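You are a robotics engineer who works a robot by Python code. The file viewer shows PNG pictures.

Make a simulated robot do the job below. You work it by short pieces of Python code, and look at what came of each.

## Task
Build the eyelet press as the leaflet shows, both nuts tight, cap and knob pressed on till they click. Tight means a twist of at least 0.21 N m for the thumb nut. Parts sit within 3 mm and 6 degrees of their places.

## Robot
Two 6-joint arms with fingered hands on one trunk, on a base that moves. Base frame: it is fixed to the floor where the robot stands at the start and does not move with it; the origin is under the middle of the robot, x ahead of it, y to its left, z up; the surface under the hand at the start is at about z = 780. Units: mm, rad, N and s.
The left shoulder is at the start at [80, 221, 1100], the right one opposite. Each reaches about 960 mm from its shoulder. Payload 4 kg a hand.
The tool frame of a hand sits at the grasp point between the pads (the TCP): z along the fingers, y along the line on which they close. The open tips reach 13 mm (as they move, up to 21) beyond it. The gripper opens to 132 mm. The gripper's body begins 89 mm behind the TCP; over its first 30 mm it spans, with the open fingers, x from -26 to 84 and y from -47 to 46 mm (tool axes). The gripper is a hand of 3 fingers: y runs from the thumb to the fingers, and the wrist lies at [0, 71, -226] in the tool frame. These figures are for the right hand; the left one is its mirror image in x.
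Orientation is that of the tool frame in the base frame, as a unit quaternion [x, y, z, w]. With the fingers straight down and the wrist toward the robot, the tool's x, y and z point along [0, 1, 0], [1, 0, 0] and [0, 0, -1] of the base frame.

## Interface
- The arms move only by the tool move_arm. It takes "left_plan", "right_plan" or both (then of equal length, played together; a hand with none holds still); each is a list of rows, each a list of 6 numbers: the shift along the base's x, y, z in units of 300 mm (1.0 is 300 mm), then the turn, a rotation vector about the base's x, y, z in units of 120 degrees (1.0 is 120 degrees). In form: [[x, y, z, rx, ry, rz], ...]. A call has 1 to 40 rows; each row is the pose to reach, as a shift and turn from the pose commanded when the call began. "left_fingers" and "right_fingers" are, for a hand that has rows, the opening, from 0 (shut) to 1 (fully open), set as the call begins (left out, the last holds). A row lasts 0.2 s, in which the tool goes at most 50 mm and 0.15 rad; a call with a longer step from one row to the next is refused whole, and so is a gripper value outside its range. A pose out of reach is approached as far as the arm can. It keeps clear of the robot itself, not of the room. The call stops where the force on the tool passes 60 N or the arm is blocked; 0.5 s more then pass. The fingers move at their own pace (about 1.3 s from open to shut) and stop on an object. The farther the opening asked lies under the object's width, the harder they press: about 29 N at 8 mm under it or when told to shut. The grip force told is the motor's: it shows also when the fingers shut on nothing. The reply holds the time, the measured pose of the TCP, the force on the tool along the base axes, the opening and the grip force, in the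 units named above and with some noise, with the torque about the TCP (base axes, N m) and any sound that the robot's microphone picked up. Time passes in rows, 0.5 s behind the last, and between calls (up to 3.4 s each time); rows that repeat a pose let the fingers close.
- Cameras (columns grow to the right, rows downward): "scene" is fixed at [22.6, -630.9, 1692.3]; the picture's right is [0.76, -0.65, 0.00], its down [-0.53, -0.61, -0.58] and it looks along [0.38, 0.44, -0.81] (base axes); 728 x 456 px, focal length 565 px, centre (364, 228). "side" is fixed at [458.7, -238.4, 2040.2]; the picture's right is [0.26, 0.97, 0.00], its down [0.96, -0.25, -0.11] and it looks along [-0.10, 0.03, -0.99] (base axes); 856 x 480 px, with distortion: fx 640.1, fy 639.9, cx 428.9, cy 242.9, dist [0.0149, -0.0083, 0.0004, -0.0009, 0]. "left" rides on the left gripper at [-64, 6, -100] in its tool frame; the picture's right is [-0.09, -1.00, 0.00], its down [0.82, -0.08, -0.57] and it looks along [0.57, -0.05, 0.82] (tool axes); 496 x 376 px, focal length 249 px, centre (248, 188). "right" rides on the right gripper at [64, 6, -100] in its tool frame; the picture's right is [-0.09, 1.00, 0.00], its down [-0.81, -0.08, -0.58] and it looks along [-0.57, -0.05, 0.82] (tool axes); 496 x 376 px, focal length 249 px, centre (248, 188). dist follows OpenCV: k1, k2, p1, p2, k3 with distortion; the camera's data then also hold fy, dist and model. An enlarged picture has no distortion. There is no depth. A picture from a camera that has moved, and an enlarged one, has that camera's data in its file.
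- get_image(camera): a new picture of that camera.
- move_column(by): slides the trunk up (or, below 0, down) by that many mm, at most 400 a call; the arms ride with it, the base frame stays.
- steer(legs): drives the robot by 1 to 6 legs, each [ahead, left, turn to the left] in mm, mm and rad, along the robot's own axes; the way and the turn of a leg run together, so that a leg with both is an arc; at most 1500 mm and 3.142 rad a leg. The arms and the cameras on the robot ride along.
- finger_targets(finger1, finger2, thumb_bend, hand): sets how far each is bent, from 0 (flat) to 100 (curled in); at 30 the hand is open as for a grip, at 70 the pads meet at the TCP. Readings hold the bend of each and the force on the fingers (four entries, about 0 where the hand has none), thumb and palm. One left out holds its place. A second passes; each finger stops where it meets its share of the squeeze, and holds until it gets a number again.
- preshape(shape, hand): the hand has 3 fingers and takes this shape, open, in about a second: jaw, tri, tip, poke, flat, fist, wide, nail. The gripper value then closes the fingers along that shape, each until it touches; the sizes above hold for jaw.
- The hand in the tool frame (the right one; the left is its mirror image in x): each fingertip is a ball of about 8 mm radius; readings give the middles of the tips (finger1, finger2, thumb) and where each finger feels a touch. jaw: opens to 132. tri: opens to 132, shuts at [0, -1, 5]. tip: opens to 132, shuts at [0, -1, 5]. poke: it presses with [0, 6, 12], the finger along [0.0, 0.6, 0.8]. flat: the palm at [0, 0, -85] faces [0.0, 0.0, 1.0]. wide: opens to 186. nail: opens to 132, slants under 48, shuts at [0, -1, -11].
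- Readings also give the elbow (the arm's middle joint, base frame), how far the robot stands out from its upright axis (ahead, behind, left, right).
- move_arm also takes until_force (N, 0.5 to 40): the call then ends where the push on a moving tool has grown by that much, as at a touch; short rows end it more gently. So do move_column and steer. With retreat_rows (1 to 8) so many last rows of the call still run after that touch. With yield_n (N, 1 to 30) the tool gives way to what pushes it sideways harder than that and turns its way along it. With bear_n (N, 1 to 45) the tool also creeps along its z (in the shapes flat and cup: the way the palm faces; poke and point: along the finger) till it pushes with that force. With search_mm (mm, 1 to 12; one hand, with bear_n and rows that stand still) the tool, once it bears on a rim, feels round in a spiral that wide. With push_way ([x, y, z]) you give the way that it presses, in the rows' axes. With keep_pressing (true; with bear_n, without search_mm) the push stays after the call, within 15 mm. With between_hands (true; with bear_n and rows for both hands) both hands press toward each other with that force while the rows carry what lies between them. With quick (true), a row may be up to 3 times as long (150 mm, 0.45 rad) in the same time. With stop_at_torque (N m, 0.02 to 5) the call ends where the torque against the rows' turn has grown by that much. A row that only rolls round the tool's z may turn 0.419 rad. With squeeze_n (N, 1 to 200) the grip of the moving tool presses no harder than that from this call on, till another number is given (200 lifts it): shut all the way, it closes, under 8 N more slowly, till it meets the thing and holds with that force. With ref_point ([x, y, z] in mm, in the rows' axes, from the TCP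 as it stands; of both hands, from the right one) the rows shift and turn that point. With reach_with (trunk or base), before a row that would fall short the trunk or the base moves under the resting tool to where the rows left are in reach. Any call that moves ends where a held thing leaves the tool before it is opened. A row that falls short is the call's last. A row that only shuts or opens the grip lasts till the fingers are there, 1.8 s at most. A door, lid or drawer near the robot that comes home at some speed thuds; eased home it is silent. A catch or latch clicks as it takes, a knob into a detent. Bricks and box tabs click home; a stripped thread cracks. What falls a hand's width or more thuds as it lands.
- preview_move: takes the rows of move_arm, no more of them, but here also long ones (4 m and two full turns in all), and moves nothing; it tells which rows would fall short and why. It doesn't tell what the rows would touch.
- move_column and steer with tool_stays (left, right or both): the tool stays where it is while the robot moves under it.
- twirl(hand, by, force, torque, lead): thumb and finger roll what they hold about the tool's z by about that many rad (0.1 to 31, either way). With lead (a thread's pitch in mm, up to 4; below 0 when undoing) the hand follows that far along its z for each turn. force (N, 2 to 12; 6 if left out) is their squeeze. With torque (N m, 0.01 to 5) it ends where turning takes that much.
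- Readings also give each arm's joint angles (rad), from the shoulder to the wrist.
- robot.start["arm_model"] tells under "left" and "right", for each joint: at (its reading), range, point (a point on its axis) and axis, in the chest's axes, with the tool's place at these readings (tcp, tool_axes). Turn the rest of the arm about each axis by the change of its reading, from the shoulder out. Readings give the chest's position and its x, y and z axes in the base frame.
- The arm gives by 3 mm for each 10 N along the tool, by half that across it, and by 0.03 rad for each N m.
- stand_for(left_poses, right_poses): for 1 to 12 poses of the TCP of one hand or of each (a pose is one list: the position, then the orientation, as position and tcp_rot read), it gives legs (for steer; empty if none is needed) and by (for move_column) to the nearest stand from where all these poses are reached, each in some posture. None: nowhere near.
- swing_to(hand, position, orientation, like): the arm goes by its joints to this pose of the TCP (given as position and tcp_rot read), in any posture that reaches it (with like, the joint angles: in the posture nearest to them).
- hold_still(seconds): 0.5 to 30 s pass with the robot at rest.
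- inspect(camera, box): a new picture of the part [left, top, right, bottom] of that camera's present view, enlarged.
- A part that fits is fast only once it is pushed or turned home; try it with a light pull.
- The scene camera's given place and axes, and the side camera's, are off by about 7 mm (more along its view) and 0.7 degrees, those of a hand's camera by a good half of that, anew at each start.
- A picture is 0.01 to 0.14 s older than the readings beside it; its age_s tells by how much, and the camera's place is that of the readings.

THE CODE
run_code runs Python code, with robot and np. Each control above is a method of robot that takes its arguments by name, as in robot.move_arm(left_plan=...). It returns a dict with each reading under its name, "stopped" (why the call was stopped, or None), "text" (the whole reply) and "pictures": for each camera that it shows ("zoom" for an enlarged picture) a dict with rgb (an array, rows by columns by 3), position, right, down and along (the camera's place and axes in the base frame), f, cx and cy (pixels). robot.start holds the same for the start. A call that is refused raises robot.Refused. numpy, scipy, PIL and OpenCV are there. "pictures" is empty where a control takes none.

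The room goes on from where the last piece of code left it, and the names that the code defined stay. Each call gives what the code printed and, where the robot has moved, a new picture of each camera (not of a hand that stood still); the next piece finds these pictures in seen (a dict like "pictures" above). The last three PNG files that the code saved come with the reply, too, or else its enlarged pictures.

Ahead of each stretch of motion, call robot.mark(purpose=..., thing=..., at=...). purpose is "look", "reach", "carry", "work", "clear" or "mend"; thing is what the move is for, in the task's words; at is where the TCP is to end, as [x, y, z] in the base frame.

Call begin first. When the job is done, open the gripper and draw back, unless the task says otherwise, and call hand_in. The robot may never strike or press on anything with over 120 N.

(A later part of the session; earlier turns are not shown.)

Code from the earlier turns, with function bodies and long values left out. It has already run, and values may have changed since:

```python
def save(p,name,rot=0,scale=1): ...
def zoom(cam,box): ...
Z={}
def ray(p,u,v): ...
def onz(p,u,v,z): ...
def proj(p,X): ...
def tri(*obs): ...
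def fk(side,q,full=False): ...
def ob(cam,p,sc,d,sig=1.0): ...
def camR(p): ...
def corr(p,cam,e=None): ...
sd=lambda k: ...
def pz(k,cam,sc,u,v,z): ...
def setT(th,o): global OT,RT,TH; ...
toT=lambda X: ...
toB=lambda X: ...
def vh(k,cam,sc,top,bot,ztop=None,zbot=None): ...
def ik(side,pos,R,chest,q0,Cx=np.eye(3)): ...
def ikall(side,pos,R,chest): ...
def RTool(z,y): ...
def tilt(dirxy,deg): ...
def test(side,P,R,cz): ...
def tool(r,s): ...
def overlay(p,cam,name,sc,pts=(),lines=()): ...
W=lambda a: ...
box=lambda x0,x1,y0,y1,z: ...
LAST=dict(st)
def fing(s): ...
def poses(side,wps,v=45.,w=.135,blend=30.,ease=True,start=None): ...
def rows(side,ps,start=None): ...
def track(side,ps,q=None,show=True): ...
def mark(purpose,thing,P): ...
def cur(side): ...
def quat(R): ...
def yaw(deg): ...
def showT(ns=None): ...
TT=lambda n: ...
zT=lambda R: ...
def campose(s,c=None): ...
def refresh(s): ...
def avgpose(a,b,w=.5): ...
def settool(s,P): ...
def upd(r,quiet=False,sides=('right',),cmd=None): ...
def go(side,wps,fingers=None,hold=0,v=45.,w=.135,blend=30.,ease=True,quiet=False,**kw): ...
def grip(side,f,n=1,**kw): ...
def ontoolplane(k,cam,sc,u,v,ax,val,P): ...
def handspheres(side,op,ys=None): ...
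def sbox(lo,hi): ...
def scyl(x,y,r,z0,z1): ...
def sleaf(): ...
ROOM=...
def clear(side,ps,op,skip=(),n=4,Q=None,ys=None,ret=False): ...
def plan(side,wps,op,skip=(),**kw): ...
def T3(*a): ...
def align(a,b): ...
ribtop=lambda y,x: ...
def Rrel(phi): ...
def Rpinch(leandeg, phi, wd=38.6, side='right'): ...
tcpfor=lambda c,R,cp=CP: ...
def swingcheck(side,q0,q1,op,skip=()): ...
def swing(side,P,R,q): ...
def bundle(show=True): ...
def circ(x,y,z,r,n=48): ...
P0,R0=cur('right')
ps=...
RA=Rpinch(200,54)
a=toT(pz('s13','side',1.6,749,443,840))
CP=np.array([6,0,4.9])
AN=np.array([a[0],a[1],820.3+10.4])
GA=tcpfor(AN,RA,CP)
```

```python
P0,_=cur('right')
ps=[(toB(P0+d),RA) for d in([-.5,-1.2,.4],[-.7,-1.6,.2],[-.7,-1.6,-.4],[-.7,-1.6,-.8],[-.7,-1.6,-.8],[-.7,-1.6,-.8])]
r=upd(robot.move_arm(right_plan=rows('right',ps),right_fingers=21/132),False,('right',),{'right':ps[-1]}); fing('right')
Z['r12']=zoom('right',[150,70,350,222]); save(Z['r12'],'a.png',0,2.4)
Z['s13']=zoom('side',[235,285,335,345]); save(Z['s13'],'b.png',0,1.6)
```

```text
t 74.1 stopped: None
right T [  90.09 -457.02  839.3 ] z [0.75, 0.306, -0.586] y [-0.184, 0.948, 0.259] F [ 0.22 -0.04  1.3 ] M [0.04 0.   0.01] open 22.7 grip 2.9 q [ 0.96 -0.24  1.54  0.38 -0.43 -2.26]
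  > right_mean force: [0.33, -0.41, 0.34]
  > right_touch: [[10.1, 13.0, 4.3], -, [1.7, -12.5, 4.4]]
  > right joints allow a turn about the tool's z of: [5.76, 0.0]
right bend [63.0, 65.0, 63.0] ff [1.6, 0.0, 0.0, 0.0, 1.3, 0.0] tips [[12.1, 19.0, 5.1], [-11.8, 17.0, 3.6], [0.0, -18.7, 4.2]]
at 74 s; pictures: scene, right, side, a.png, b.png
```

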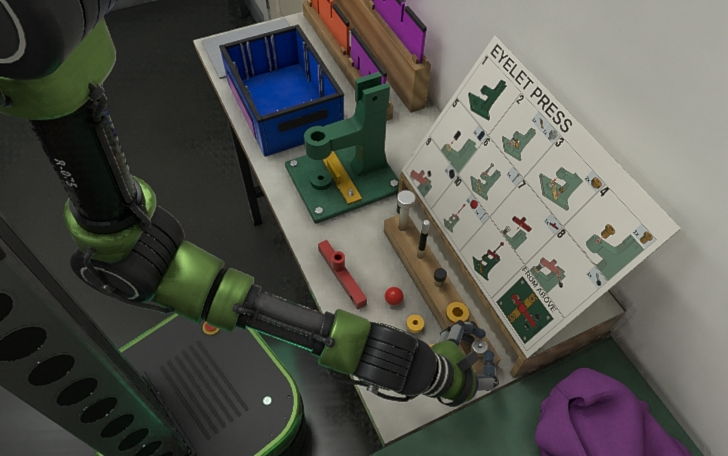

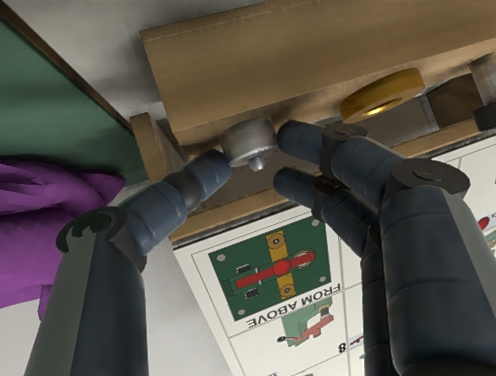

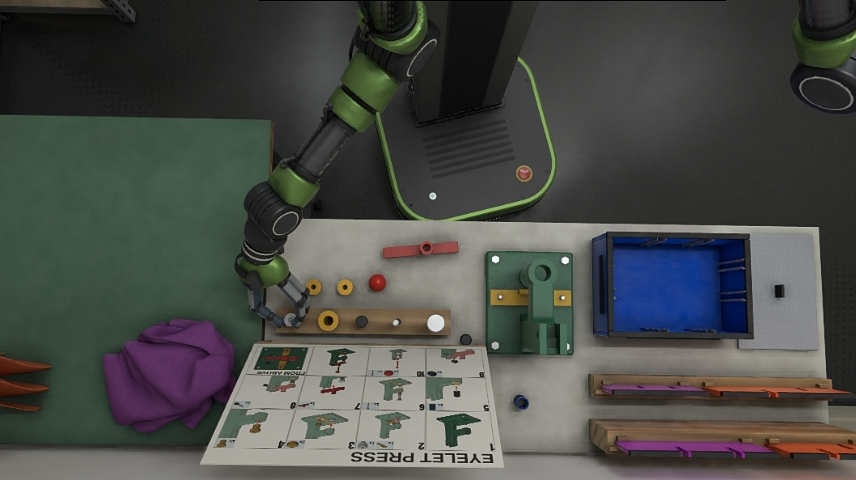

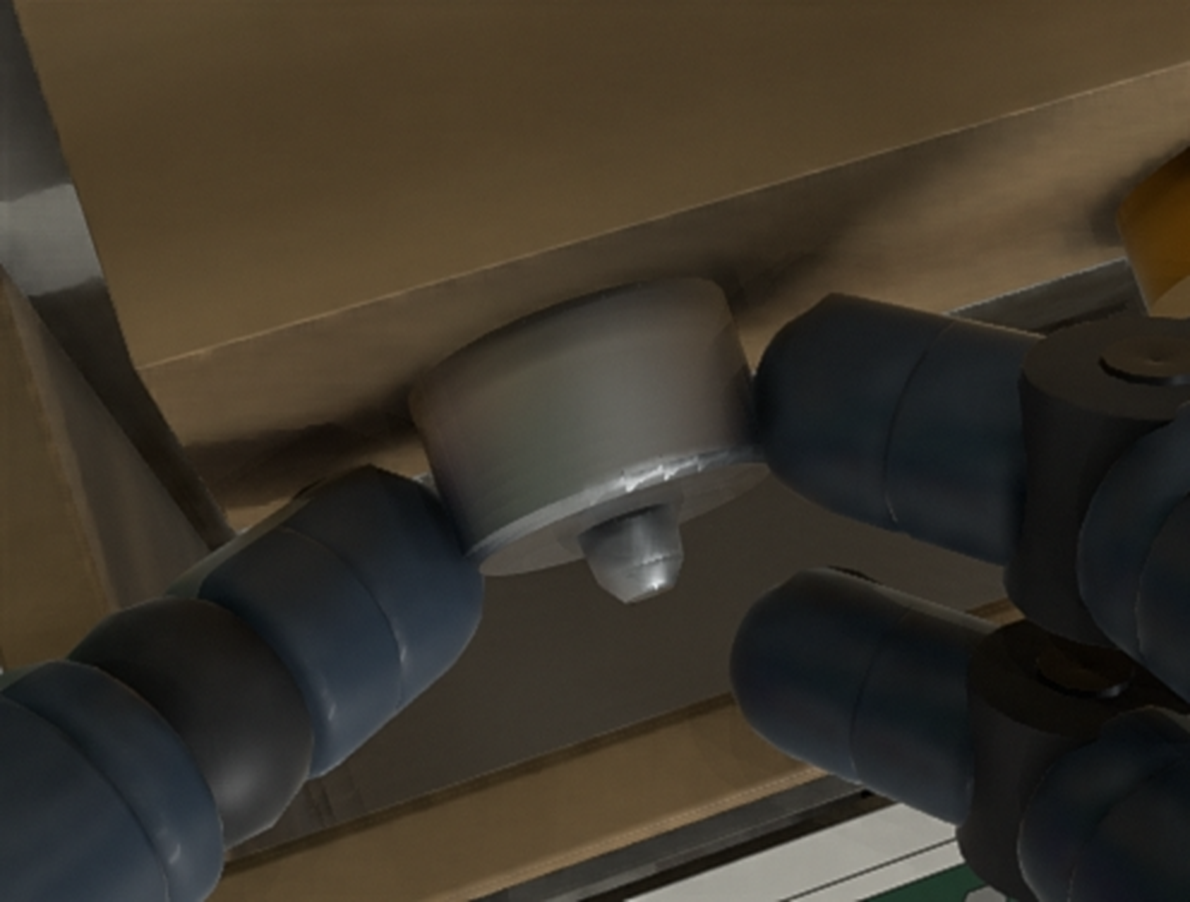

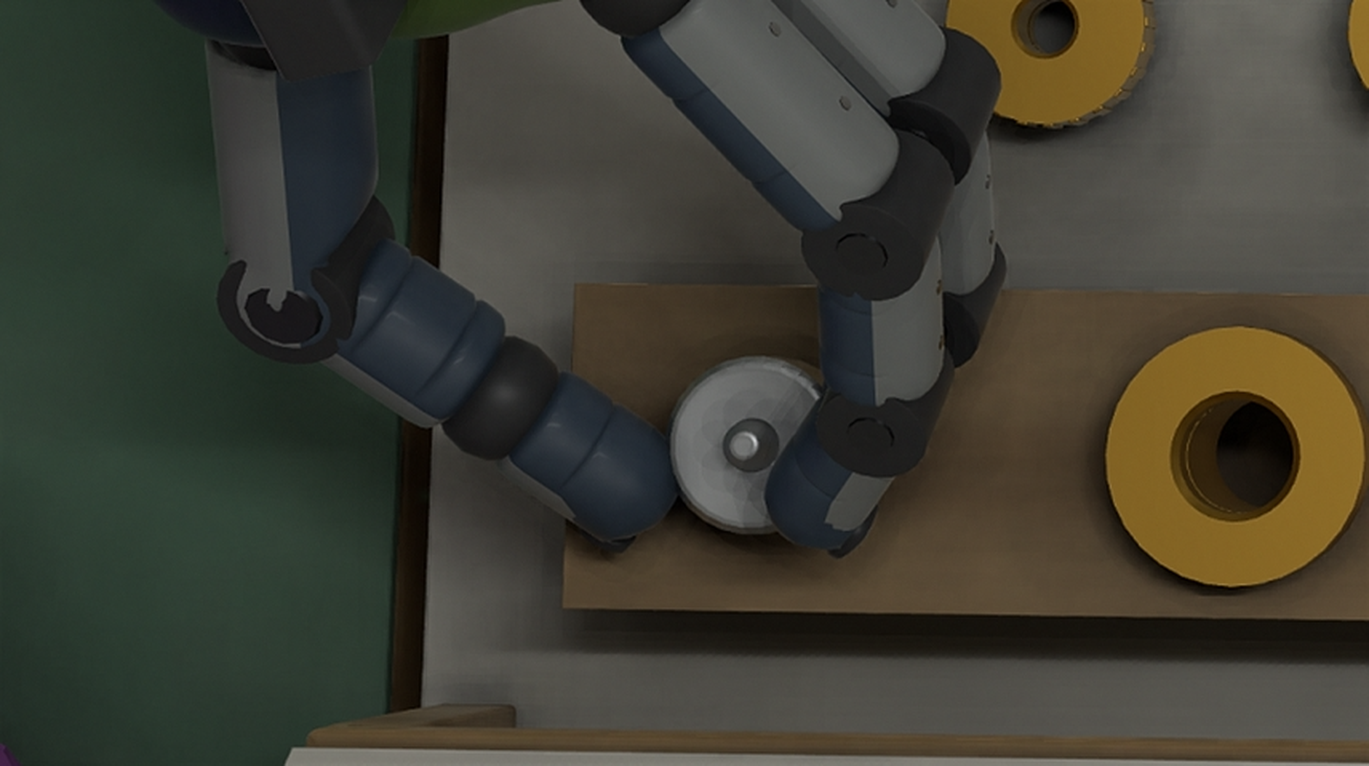

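```python
r=grip('right',17.7/132,n=3)
Z['r12']=zoom('right',[150,70,350,222]); save(Z['r12'],'a.png',0,2.4)
```

```text
t 75.3 stopped: None
right T [  90.09 -457.39  839.31] z [0.75, 0.306, -0.586] y [-0.184, 0.948, 0.259] F [ 0.27 -0.24  0.4 ] M [-0.02 -0.01 -0.01] open 20.3 grip 4.6 q [ 0.96 -0.24  1.54  0.38 -0.43 -2.26]
  > right_mean force: [0.32, -0.34, -0.06]
  > right_touch: [[9.5, 13.6, 4.8], -, [2.5, -11.0, 3.9]]
  > right joints allow a turn about the tool's z of: [5.76, 0.0]
right bend [63.0, 67.0, 64.0] ff [3.3, 0.0, 0.0, 0.0, 3.7, 0.0] tips [[12.1, 19.0, 5.1], [-12.4, 14.2, 4.3], [-0.1, -18.4, 3.8]]
at 75 s; pictures: scene, side, a.png
```

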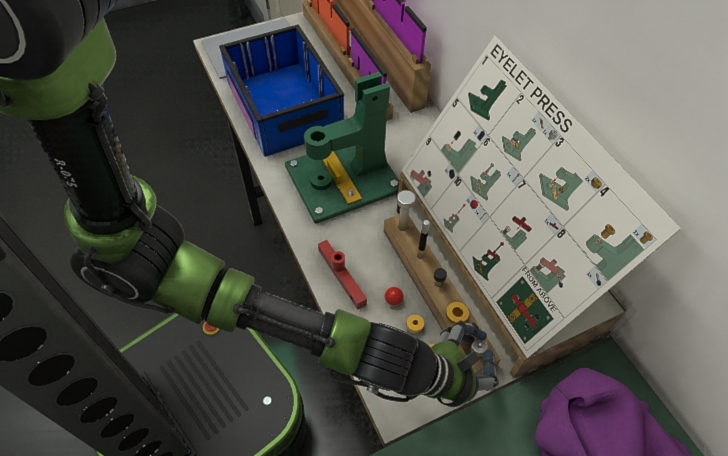

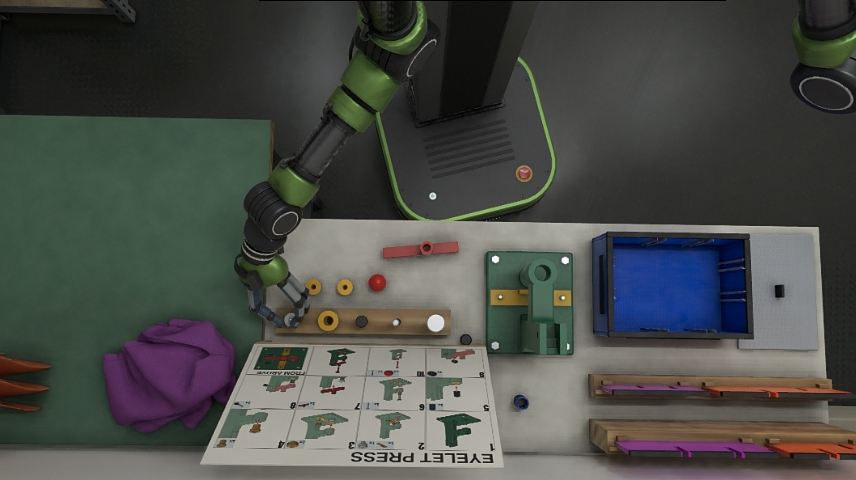

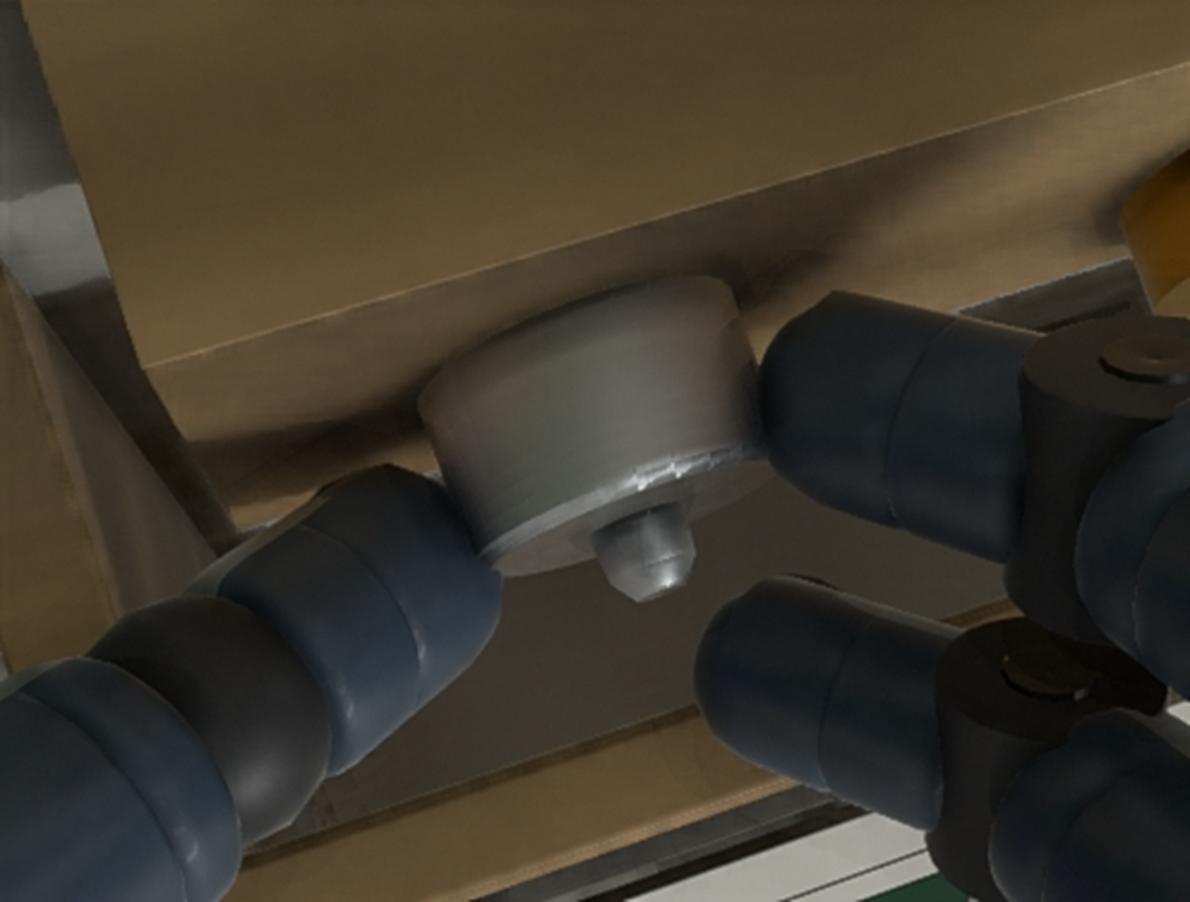

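```python
mark('carry','anvil',tcpfor([0,0,821],RA))
P0,R0=cur('right')
ps=[(toB(P0+[0,.2,d]),R0) for d in(1,2.5,4.5,7,9.5,12,14.5,17,19.5,22,24)]
r=upd(robot.move_arm(right_plan=rows('right',ps)),False,('right',),{'right':ps[-1]}); fing('right')
Z['r12']=zoom('right',[150,50,350,202]); save(Z['r12'],'a.png',0,2.4)
Z['s13']=zoom('side',[235,285,335,345]); save(Z['s13'],'b.png',0,1.6)
Z['c9']=zoom('scene',[425,295,545,385]); save(Z['c9'],'c.png',0,1.6)
```

```text
t 78.2 stopped: None
right T [  89.61 -456.43  862.81] z [0.749, 0.305, -0.588] y [-0.183, 0.948, 0.259] F [-0.73  0.01  0.1 ] M [ 0.01 -0.01  0.01] open 19.1 grip 3.4 q [ 0.96 -0.26  1.64  0.33 -0.5  -2.2 ]
  > right_touch: [[9.7, 13.5, 5.0], -, [1.7, -11.0, 5.3]]
  > right joints allow a turn about the tool's z of: [5.76, -0.175]
right bend [63.0, 65.0, 64.0] ff [2.0, 0.0, 0.0, 0.0, 2.0, 0.1] tips [[11.4, 18.5, 5.7], [-12.0, 15.8, 4.8], [-0.1, -18.4, 3.8]]
at 78 s; pictures: scene, right, side, a.png, b.png, c.png
```

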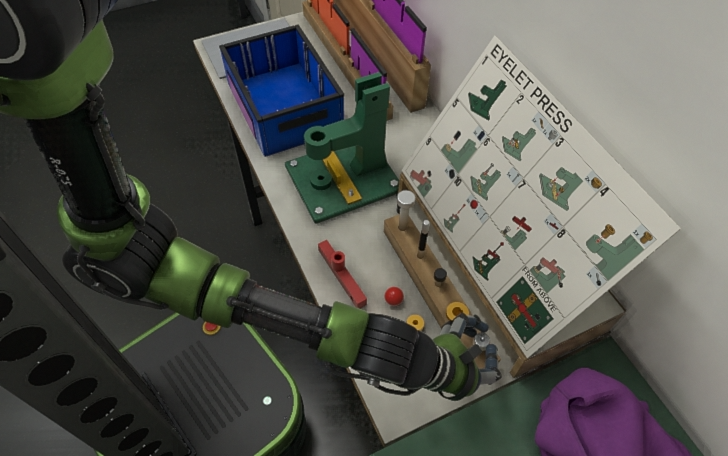

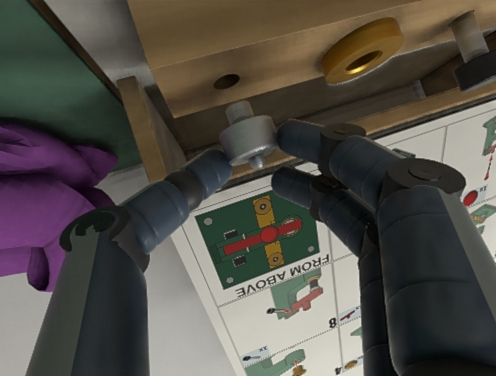

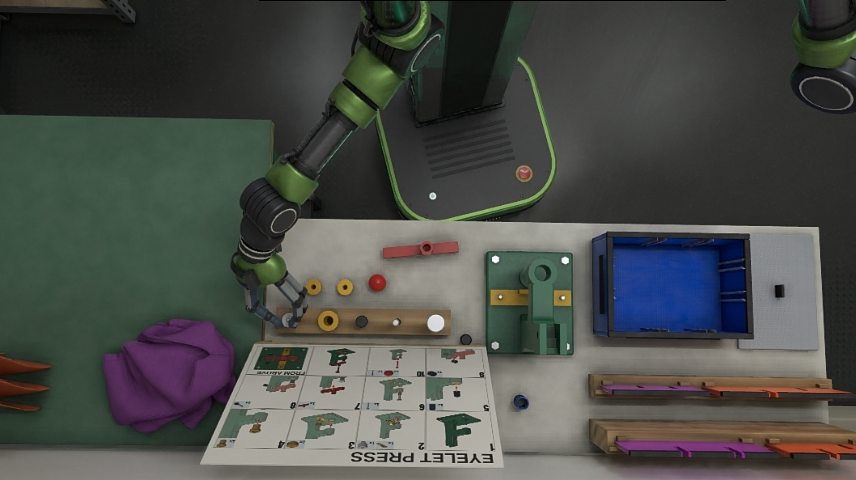

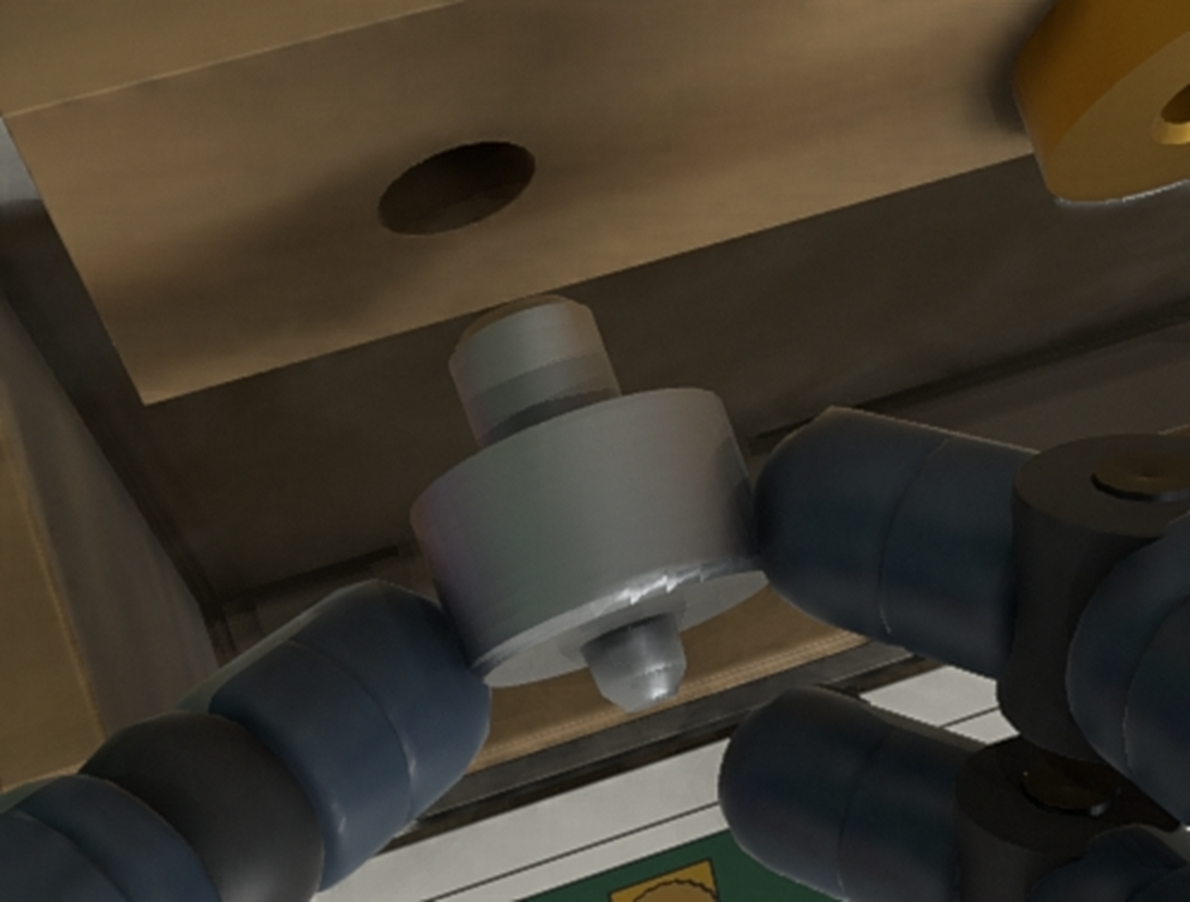

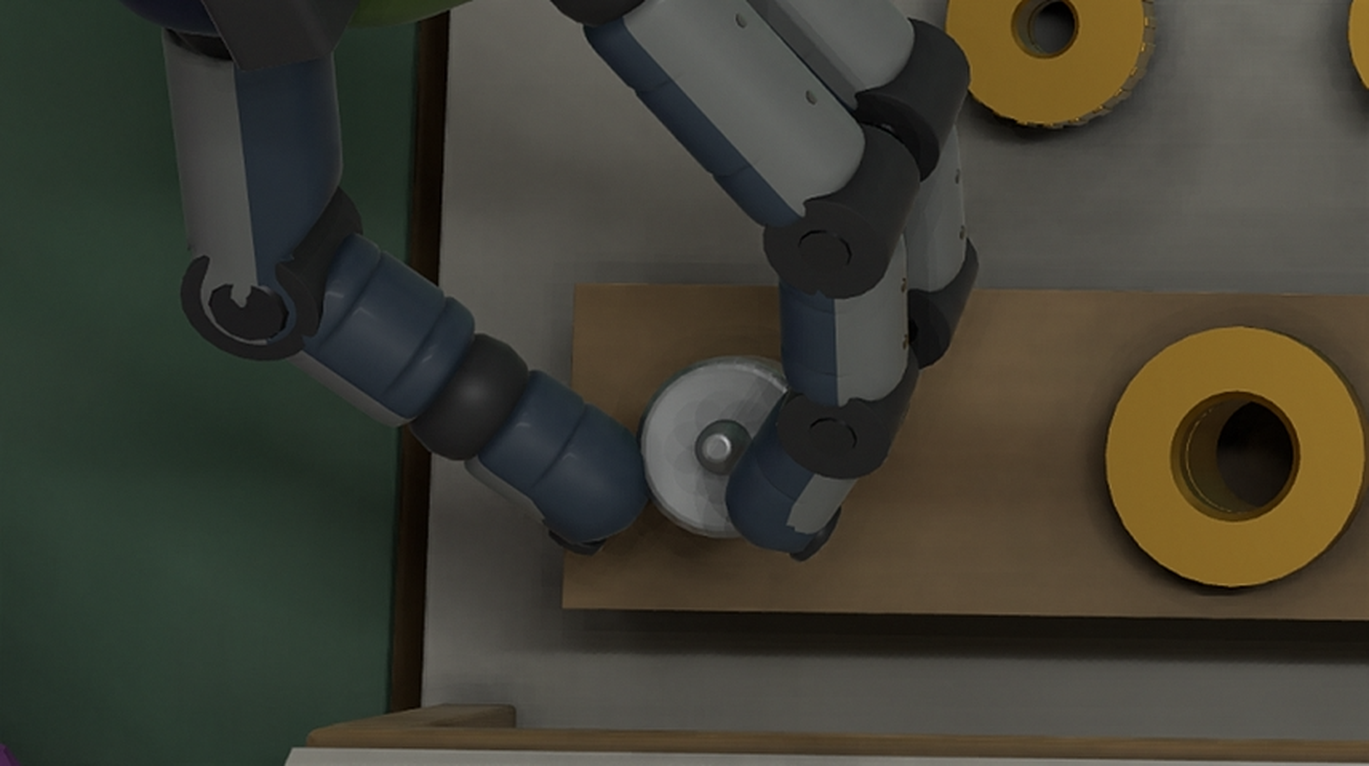

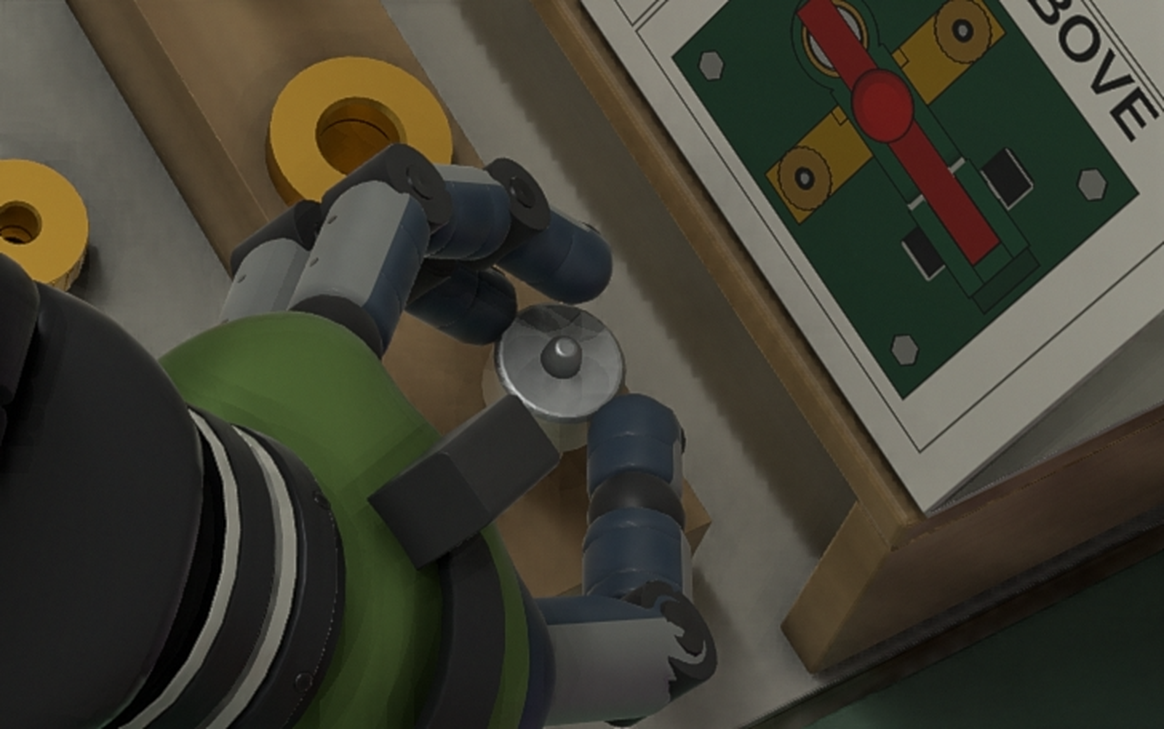

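```python
tp,e=T3(('s13','side',1.6,718,446),('c9','scene',1.6,565,346)); print(tp,e,T3(('s13','side',1.6,718,446),('r12','right',2.4,648,704)))
overlay(Z['r12'],'right','a.png',2.4,lines=[circ(tp[0],tp[1],tp[2]-19.7,12.75),circ(tp[0],tp[1],tp[2]-19.7-12,5.5)])
P0,R0=cur('right'); ANoff=tp-[0,0,19.7]-P0; print(ANoff)
B=TT('boss'); H=np.array([B[0],B[1],B[2]+12+3.5])-ANoff; print(H)
wps=[(P0+[-70,15,10],None),([-15,-150,872],None),(H+[-22,-40,12],None),(H,None)]
ROOM.pop('anvil',None); ps=plan('right',wps,20,v=32,blend=22)
```

```text
[  90.66 -453.32  864.68] [0.2 0.2] (array([  90.52, -453.38,  864.1 ]), array([0.06, 0.06]))
[  0.76   3.22 -18.08]
[ -1.26  -3.71 844.23]
18 rows, max err 0.0 qmin [-0.92 -0.64  1.47 -0.97 -1.52 -2.43] qmax [ 1.08 -0.14  1.89  0.5  -0.38  0.03] qend [-0.91 -0.14  1.47 -0.9  -1.5   0.03] max dq 0.5
clear: [('head', (1.5, 'f2', 16)), ('rib', (14.4, 'thtip', 17)), ('boss', (18.1, 'thtip', 17)), ('arm', (26.1, 'f2', 17)), ('rack', (29.3, 'thtip', 0)), ('levboss', (30.0, 'f1tip', 9))]
at 78 s; pictures: a.png
```

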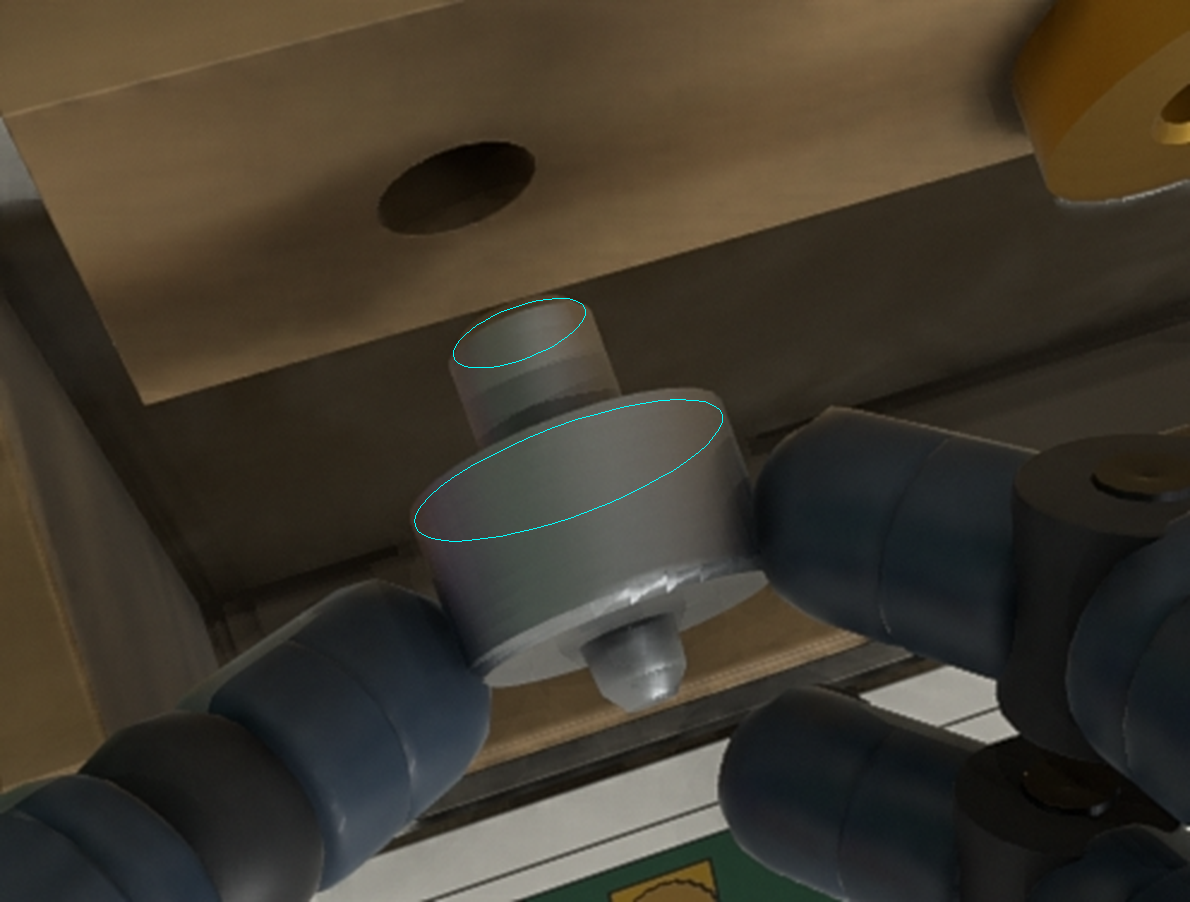

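```python
H=H+[0,0,.7]
wps=[([38,-425,872],None),([30,-200,870],None),([-28,-70,856],None),(H+[-26,-12,2],None),(H,None)]
ps=plan('right',wps,20,v=28,blend=14)
r=go('right',wps,v=28,blend=14,hold=1); fing('right')
Z['r13']=zoom('right',[150,50,350,202]); Z['r13']['grp']='r13'; save(Z['r13'],'a.png',0,2.8)
Z['c9']=zoom('scene',[265,130,385,220]); save(Z['c9'],'b.png',0,1.8)
```

```text
20 rows, max err 0.0 qmin [-0.97 -0.56  1.47 -0.95 -1.55 -2.24] qmax [ 0.97 -0.14  1.85  0.34 -0.41  0.06] qend [-0.91 -0.14  1.47 -0.9  -1.51  0.02] max dq 0.36
clear: [('head', (3.3, 'f2', 19)), ('rib', (14.8, 'thtip', 19)), ('boss', (18.8, 'thtip', 19)), ('arm', (25.5, 'f2', 19)), ('rack', (29.1, 'thtip', 0)), ('pin', (30.9, 'thtip', 6))]
t 79.7 stopped: None
right T [  38.71 -417.92  875.69] z [0.749, 0.305, -0.588] y [-0.183, 0.949, 0.258] F [-0.16  0.58 -1.8 ] M [-0.03 -0.01  0.01] open 18.8 grip 4.5 q [ 0.97 -0.43  1.8   0.35 -0.49 -2.23]
  > right_touch: [[10.1, 13.5, 5.2], -, [2.4, -11.7, 3.4]]
  > right hand out of reach, approached as far as the arm can: row 4 (row 4: the arm would meet the robot's body; short by 25.0 mm and 0.0 rad)
  > right joints allow a turn about the tool's z of: [5.76, 0.0]
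right bend [63.0, 67.0, 64.0] ff [3.7, 0.0, 0.0, 0.1, 3.6, 0.1] tips [[11.4, 18.5, 5.7], [-11.8, 13.5, 4.6], [-0.1, -18.4, 3.8]]
at 80 s; pictures: scene, right, side, a.png, b.png
```

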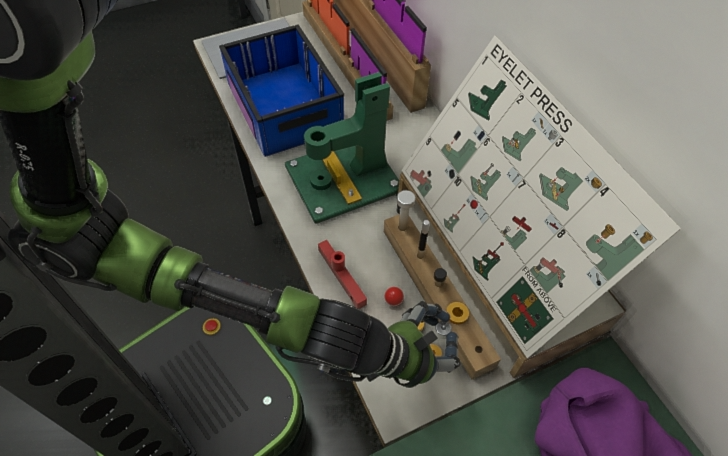

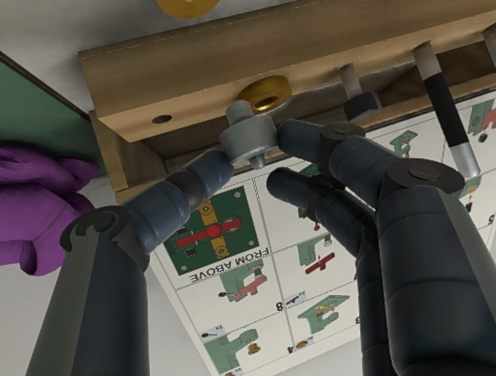

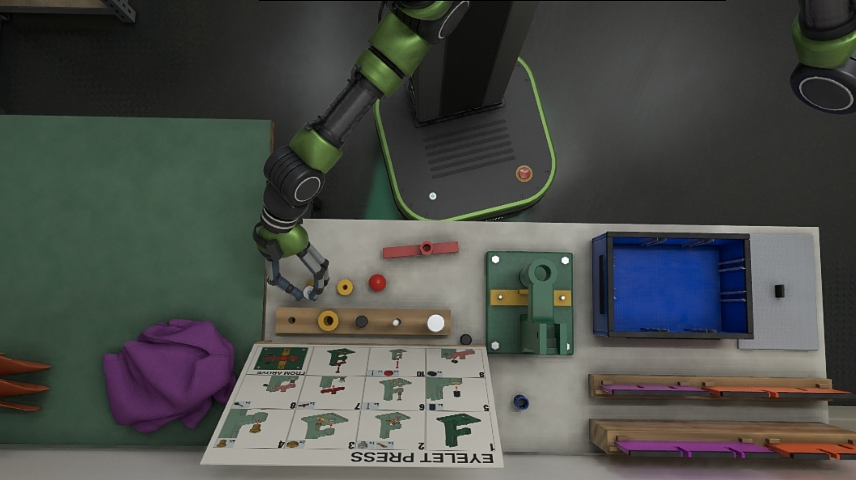

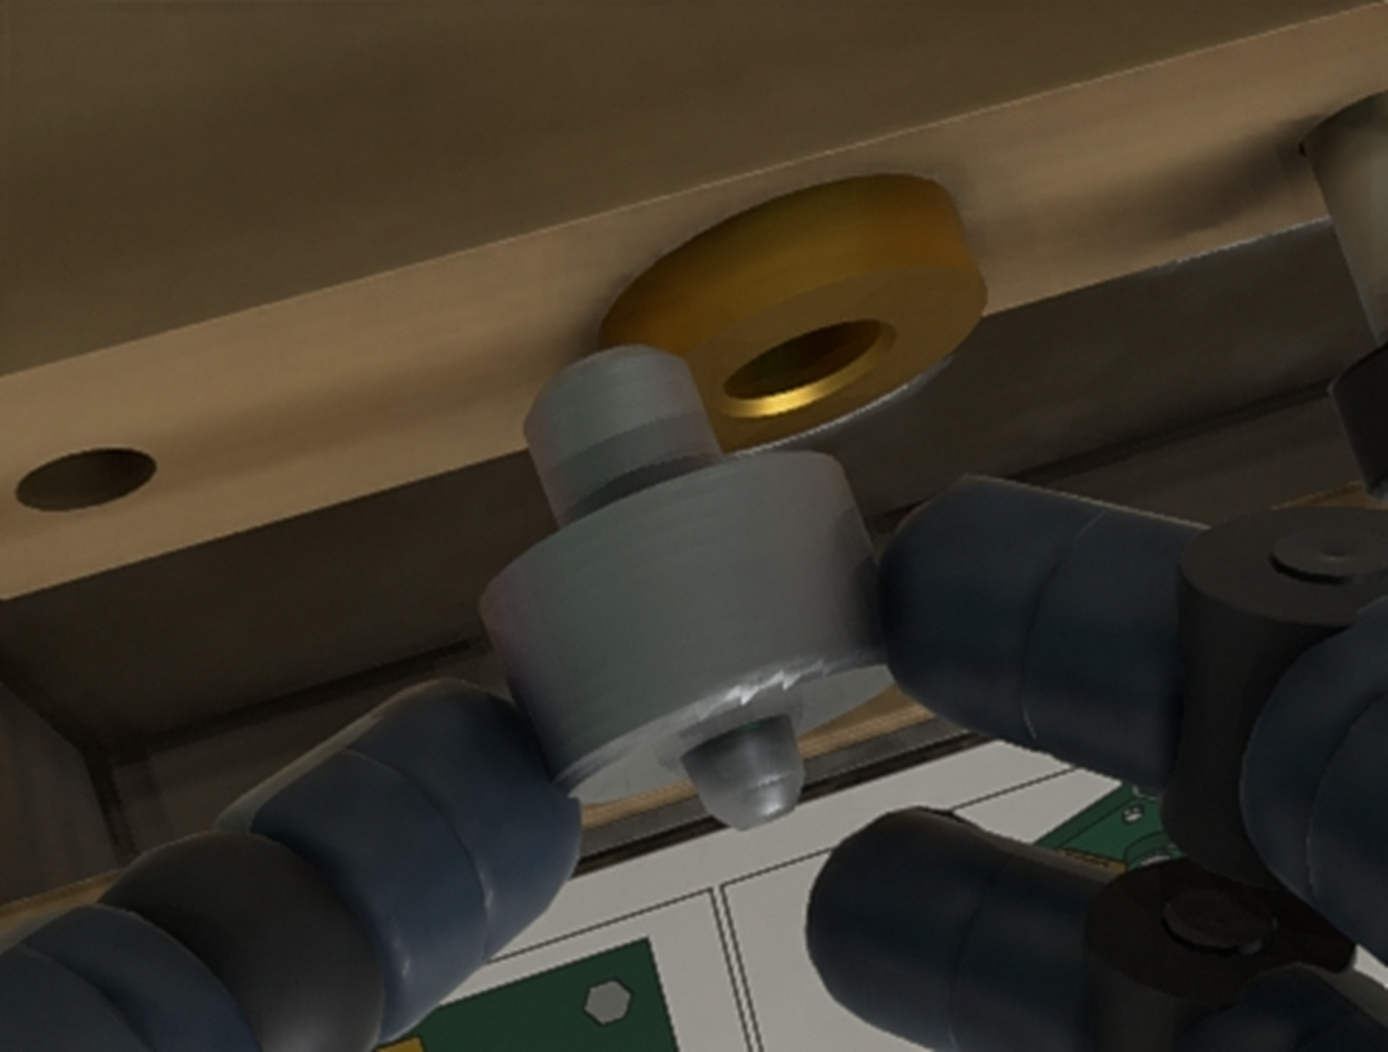

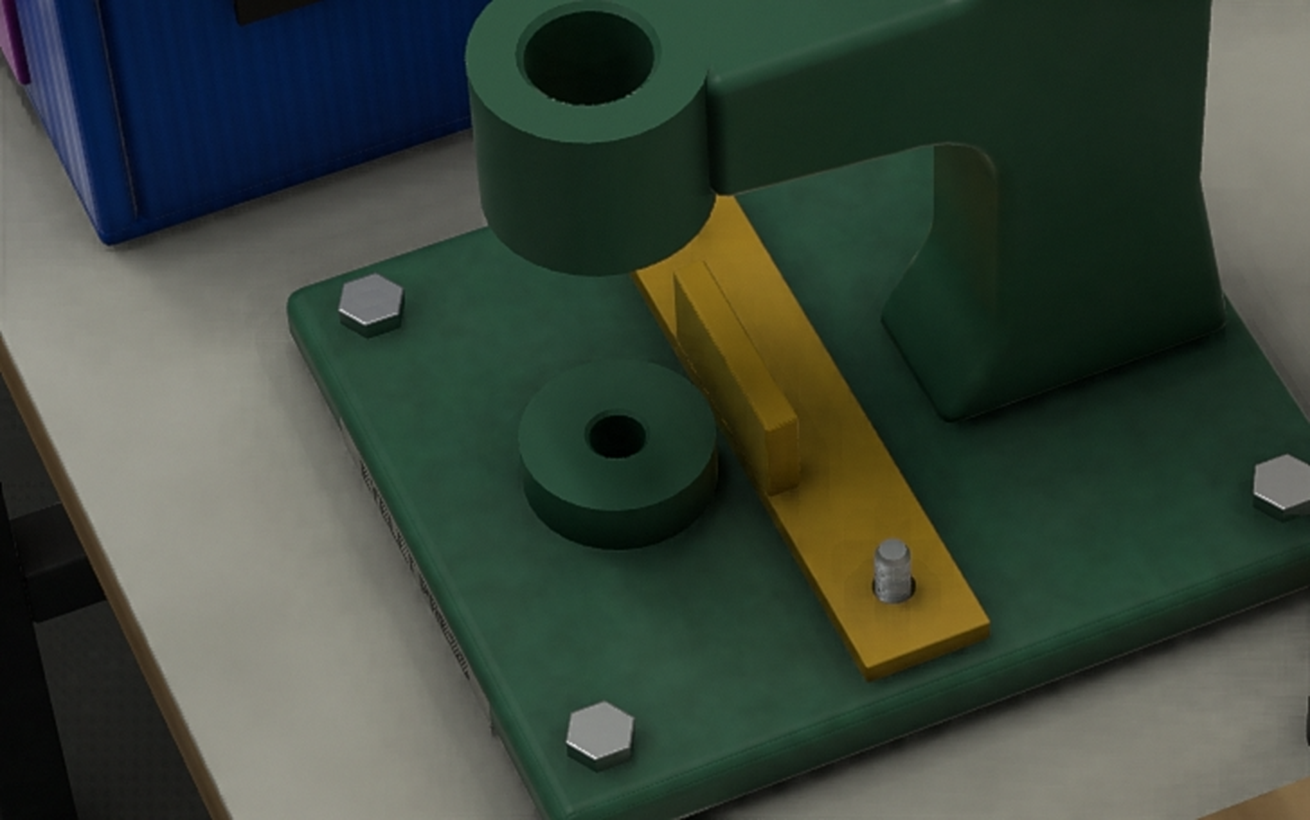

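```python
def prev(side,ps): return robot.preview_move(**{side+'_plan':rows(side,ps)})['text'].split('\n')[0]
def plan(side,wps,op,skip=(),**kw):
    ps=poses(side,wps,**kw); Q=track(side,ps); clear(side,ps,op,skip,Q=Q,n=6); print('preview:',prev(side,ps) if len(ps)<=40 else 'too long'); return ps
_go=go
def go(side,wps,check=True,**kw):
    if check:
        t=prev(side,poses(side,wps,**{k:v for k,v in kw.items() if k in('v','w','blend','ease')}))
        if not t.startswith('every row'): raise RuntimeError(t)
    return _go(side,wps,**kw)
P0,R0=cur('right')
for y1,y2,y3 in[(10,25,25),(15,35,30),(-15,-25,-10),(5,20,20)]:
    wps=[([42,-380,868],yaw(y1)@R0),([42,-290,866],yaw(y2)@R0),([30,-190,866],yaw(y3)@R0),([-24,-70,856],yaw(y3*.4)@R0),(H+[-26,-12,2],R0),(H,R0)]
    print(y1,y2,y3); ps=plan('right',wps,20,v=28,w=.12,blend=14)
```

```text
10 25 25
18 rows, max err 0.0 qmin [-0.96 -0.53  1.47 -0.96 -1.54 -2.54] qmax [ 0.95 -0.14  1.82  0.57 -0.4   0.04] qend [-0.91 -0.14  1.47 -0.9  -1.51  0.02] max dq 0.47
clear: [('head', (3.2, 'f2', 17)), ('rib', (14.8, 'thtip', 17)), ('pin', (16.9, 'thtip', 4)), ('boss', (18.8, 'thtip', 17)), ('arm', (25.5, 'f2', 17)), ('rod', (26.2, 'thtip', 6))]
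preview: right hand would fall short: row 1, 2, 3, 4, 5, 6, 7, 8, 9, 10, 11, 12, 13, 14, 15, 16, 17, 18 (row 1: the arm would meet the robot's body; short by 3.0 mm and 0.017 rad; another posture of the arm reaches the last pose; with reach_with the robot looks for a place from which the rows are in reach)
15 35 30
19 rows, max err 0.0 qmin [-0.96 -0.53  1.47 -0.96 -1.53 -2.84] qmax [ 0.97 -0.14  1.81  0.76 -0.4   0.04] qend [-0.91 -0.14  1.47 -0.9  -1.51  0.02] max dq 0.62
clear: [('head', (3.2, 'f2', 18)), ('pin', (12.6, 'th', 5)), ('rib', (14.8, 'thtip', 18)), ('boss', (18.8, 'thtip', 18)), ('rod', (24.4, 'thtip', 7)), ('arm', (25.5, 'f2', 18))]
preview: right hand would fall short: row 8, 9, 10, 11, 12, 13, 14, 15, 16, 17, 18, 19 (row 8: the arm would meet the robot's body; short by 23.0 mm and 0.017 rad; another posture of the arm reaches the last pose; with reach_with the robot looks for a place from which the rows are in reach)
-15 -25 -10
19 rows, max err 0.0 qmin [-0.97 -0.51  1.47 -0.95 -1.57 -1.97] qmax [ 0.89 -0.14  1.82  0.13 -0.45  0.06] qend [-0.91 -0.14  1.47 -0.9  -1.51  0.02] max dq 0.6
clear: [('head', (3.2, 'f2', 18)), ('rib', (14.8, 'thtip', 18)), ('boss', (18.8, 'thtip', 18)), ('rod', (22.3, 'f2tip', 6)), ('pin', (23.6, 'f2tip', 4)), ('arm', (25.5, 'f2', 18))]
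preview: right hand would fall short: row 1, 2, 3, 4, 5, 6, 7, 8, 9, 10, 11, 12, 13, 14, 15, 16, 17, 18, 19 (row 1: the arm would meet the robot's body; short by 8.0 mm and 0.052 rad; another posture of the arm reaches the last pose; with reach_with the robot looks for a place from which the rows are in reach)
5 20 20
18 rows, max err 0.0 qmin [-0.96 -0.53  1.47 -0.95 -1.54 -2.28] qmax [ 0.93 -0.14  1.82  0.38 -0.39  0.05] qend [-0.91 -0.14  1.47 -0.9  -1.51  0.02] max dq 0.39
clear: [('head', (3.2, 'f2', 17)), ('rib', (14.8, 'thtip', 17)), ('pin', (18.0, 'thtip', 4)), ('boss', (18.8, 'thtip', 17)), ('arm', (25.5, 'f2', 17)), ('rod', (27.4, 'thtip', 6))]
preview: right hand would fall short: row 1, 2, 3, 4, 5, 6, 7, 8, 9, 10, 11, 12, 13, 14, 15, 16, 17, 18 (row 1: the arm would meet the robot's body; short by 11.0 mm and 0.017 rad; another posture of the arm reaches the last pose; with reach_with the robot looks for a place from which the rows are in reach)
at 80 s; pictures: scene, side
```

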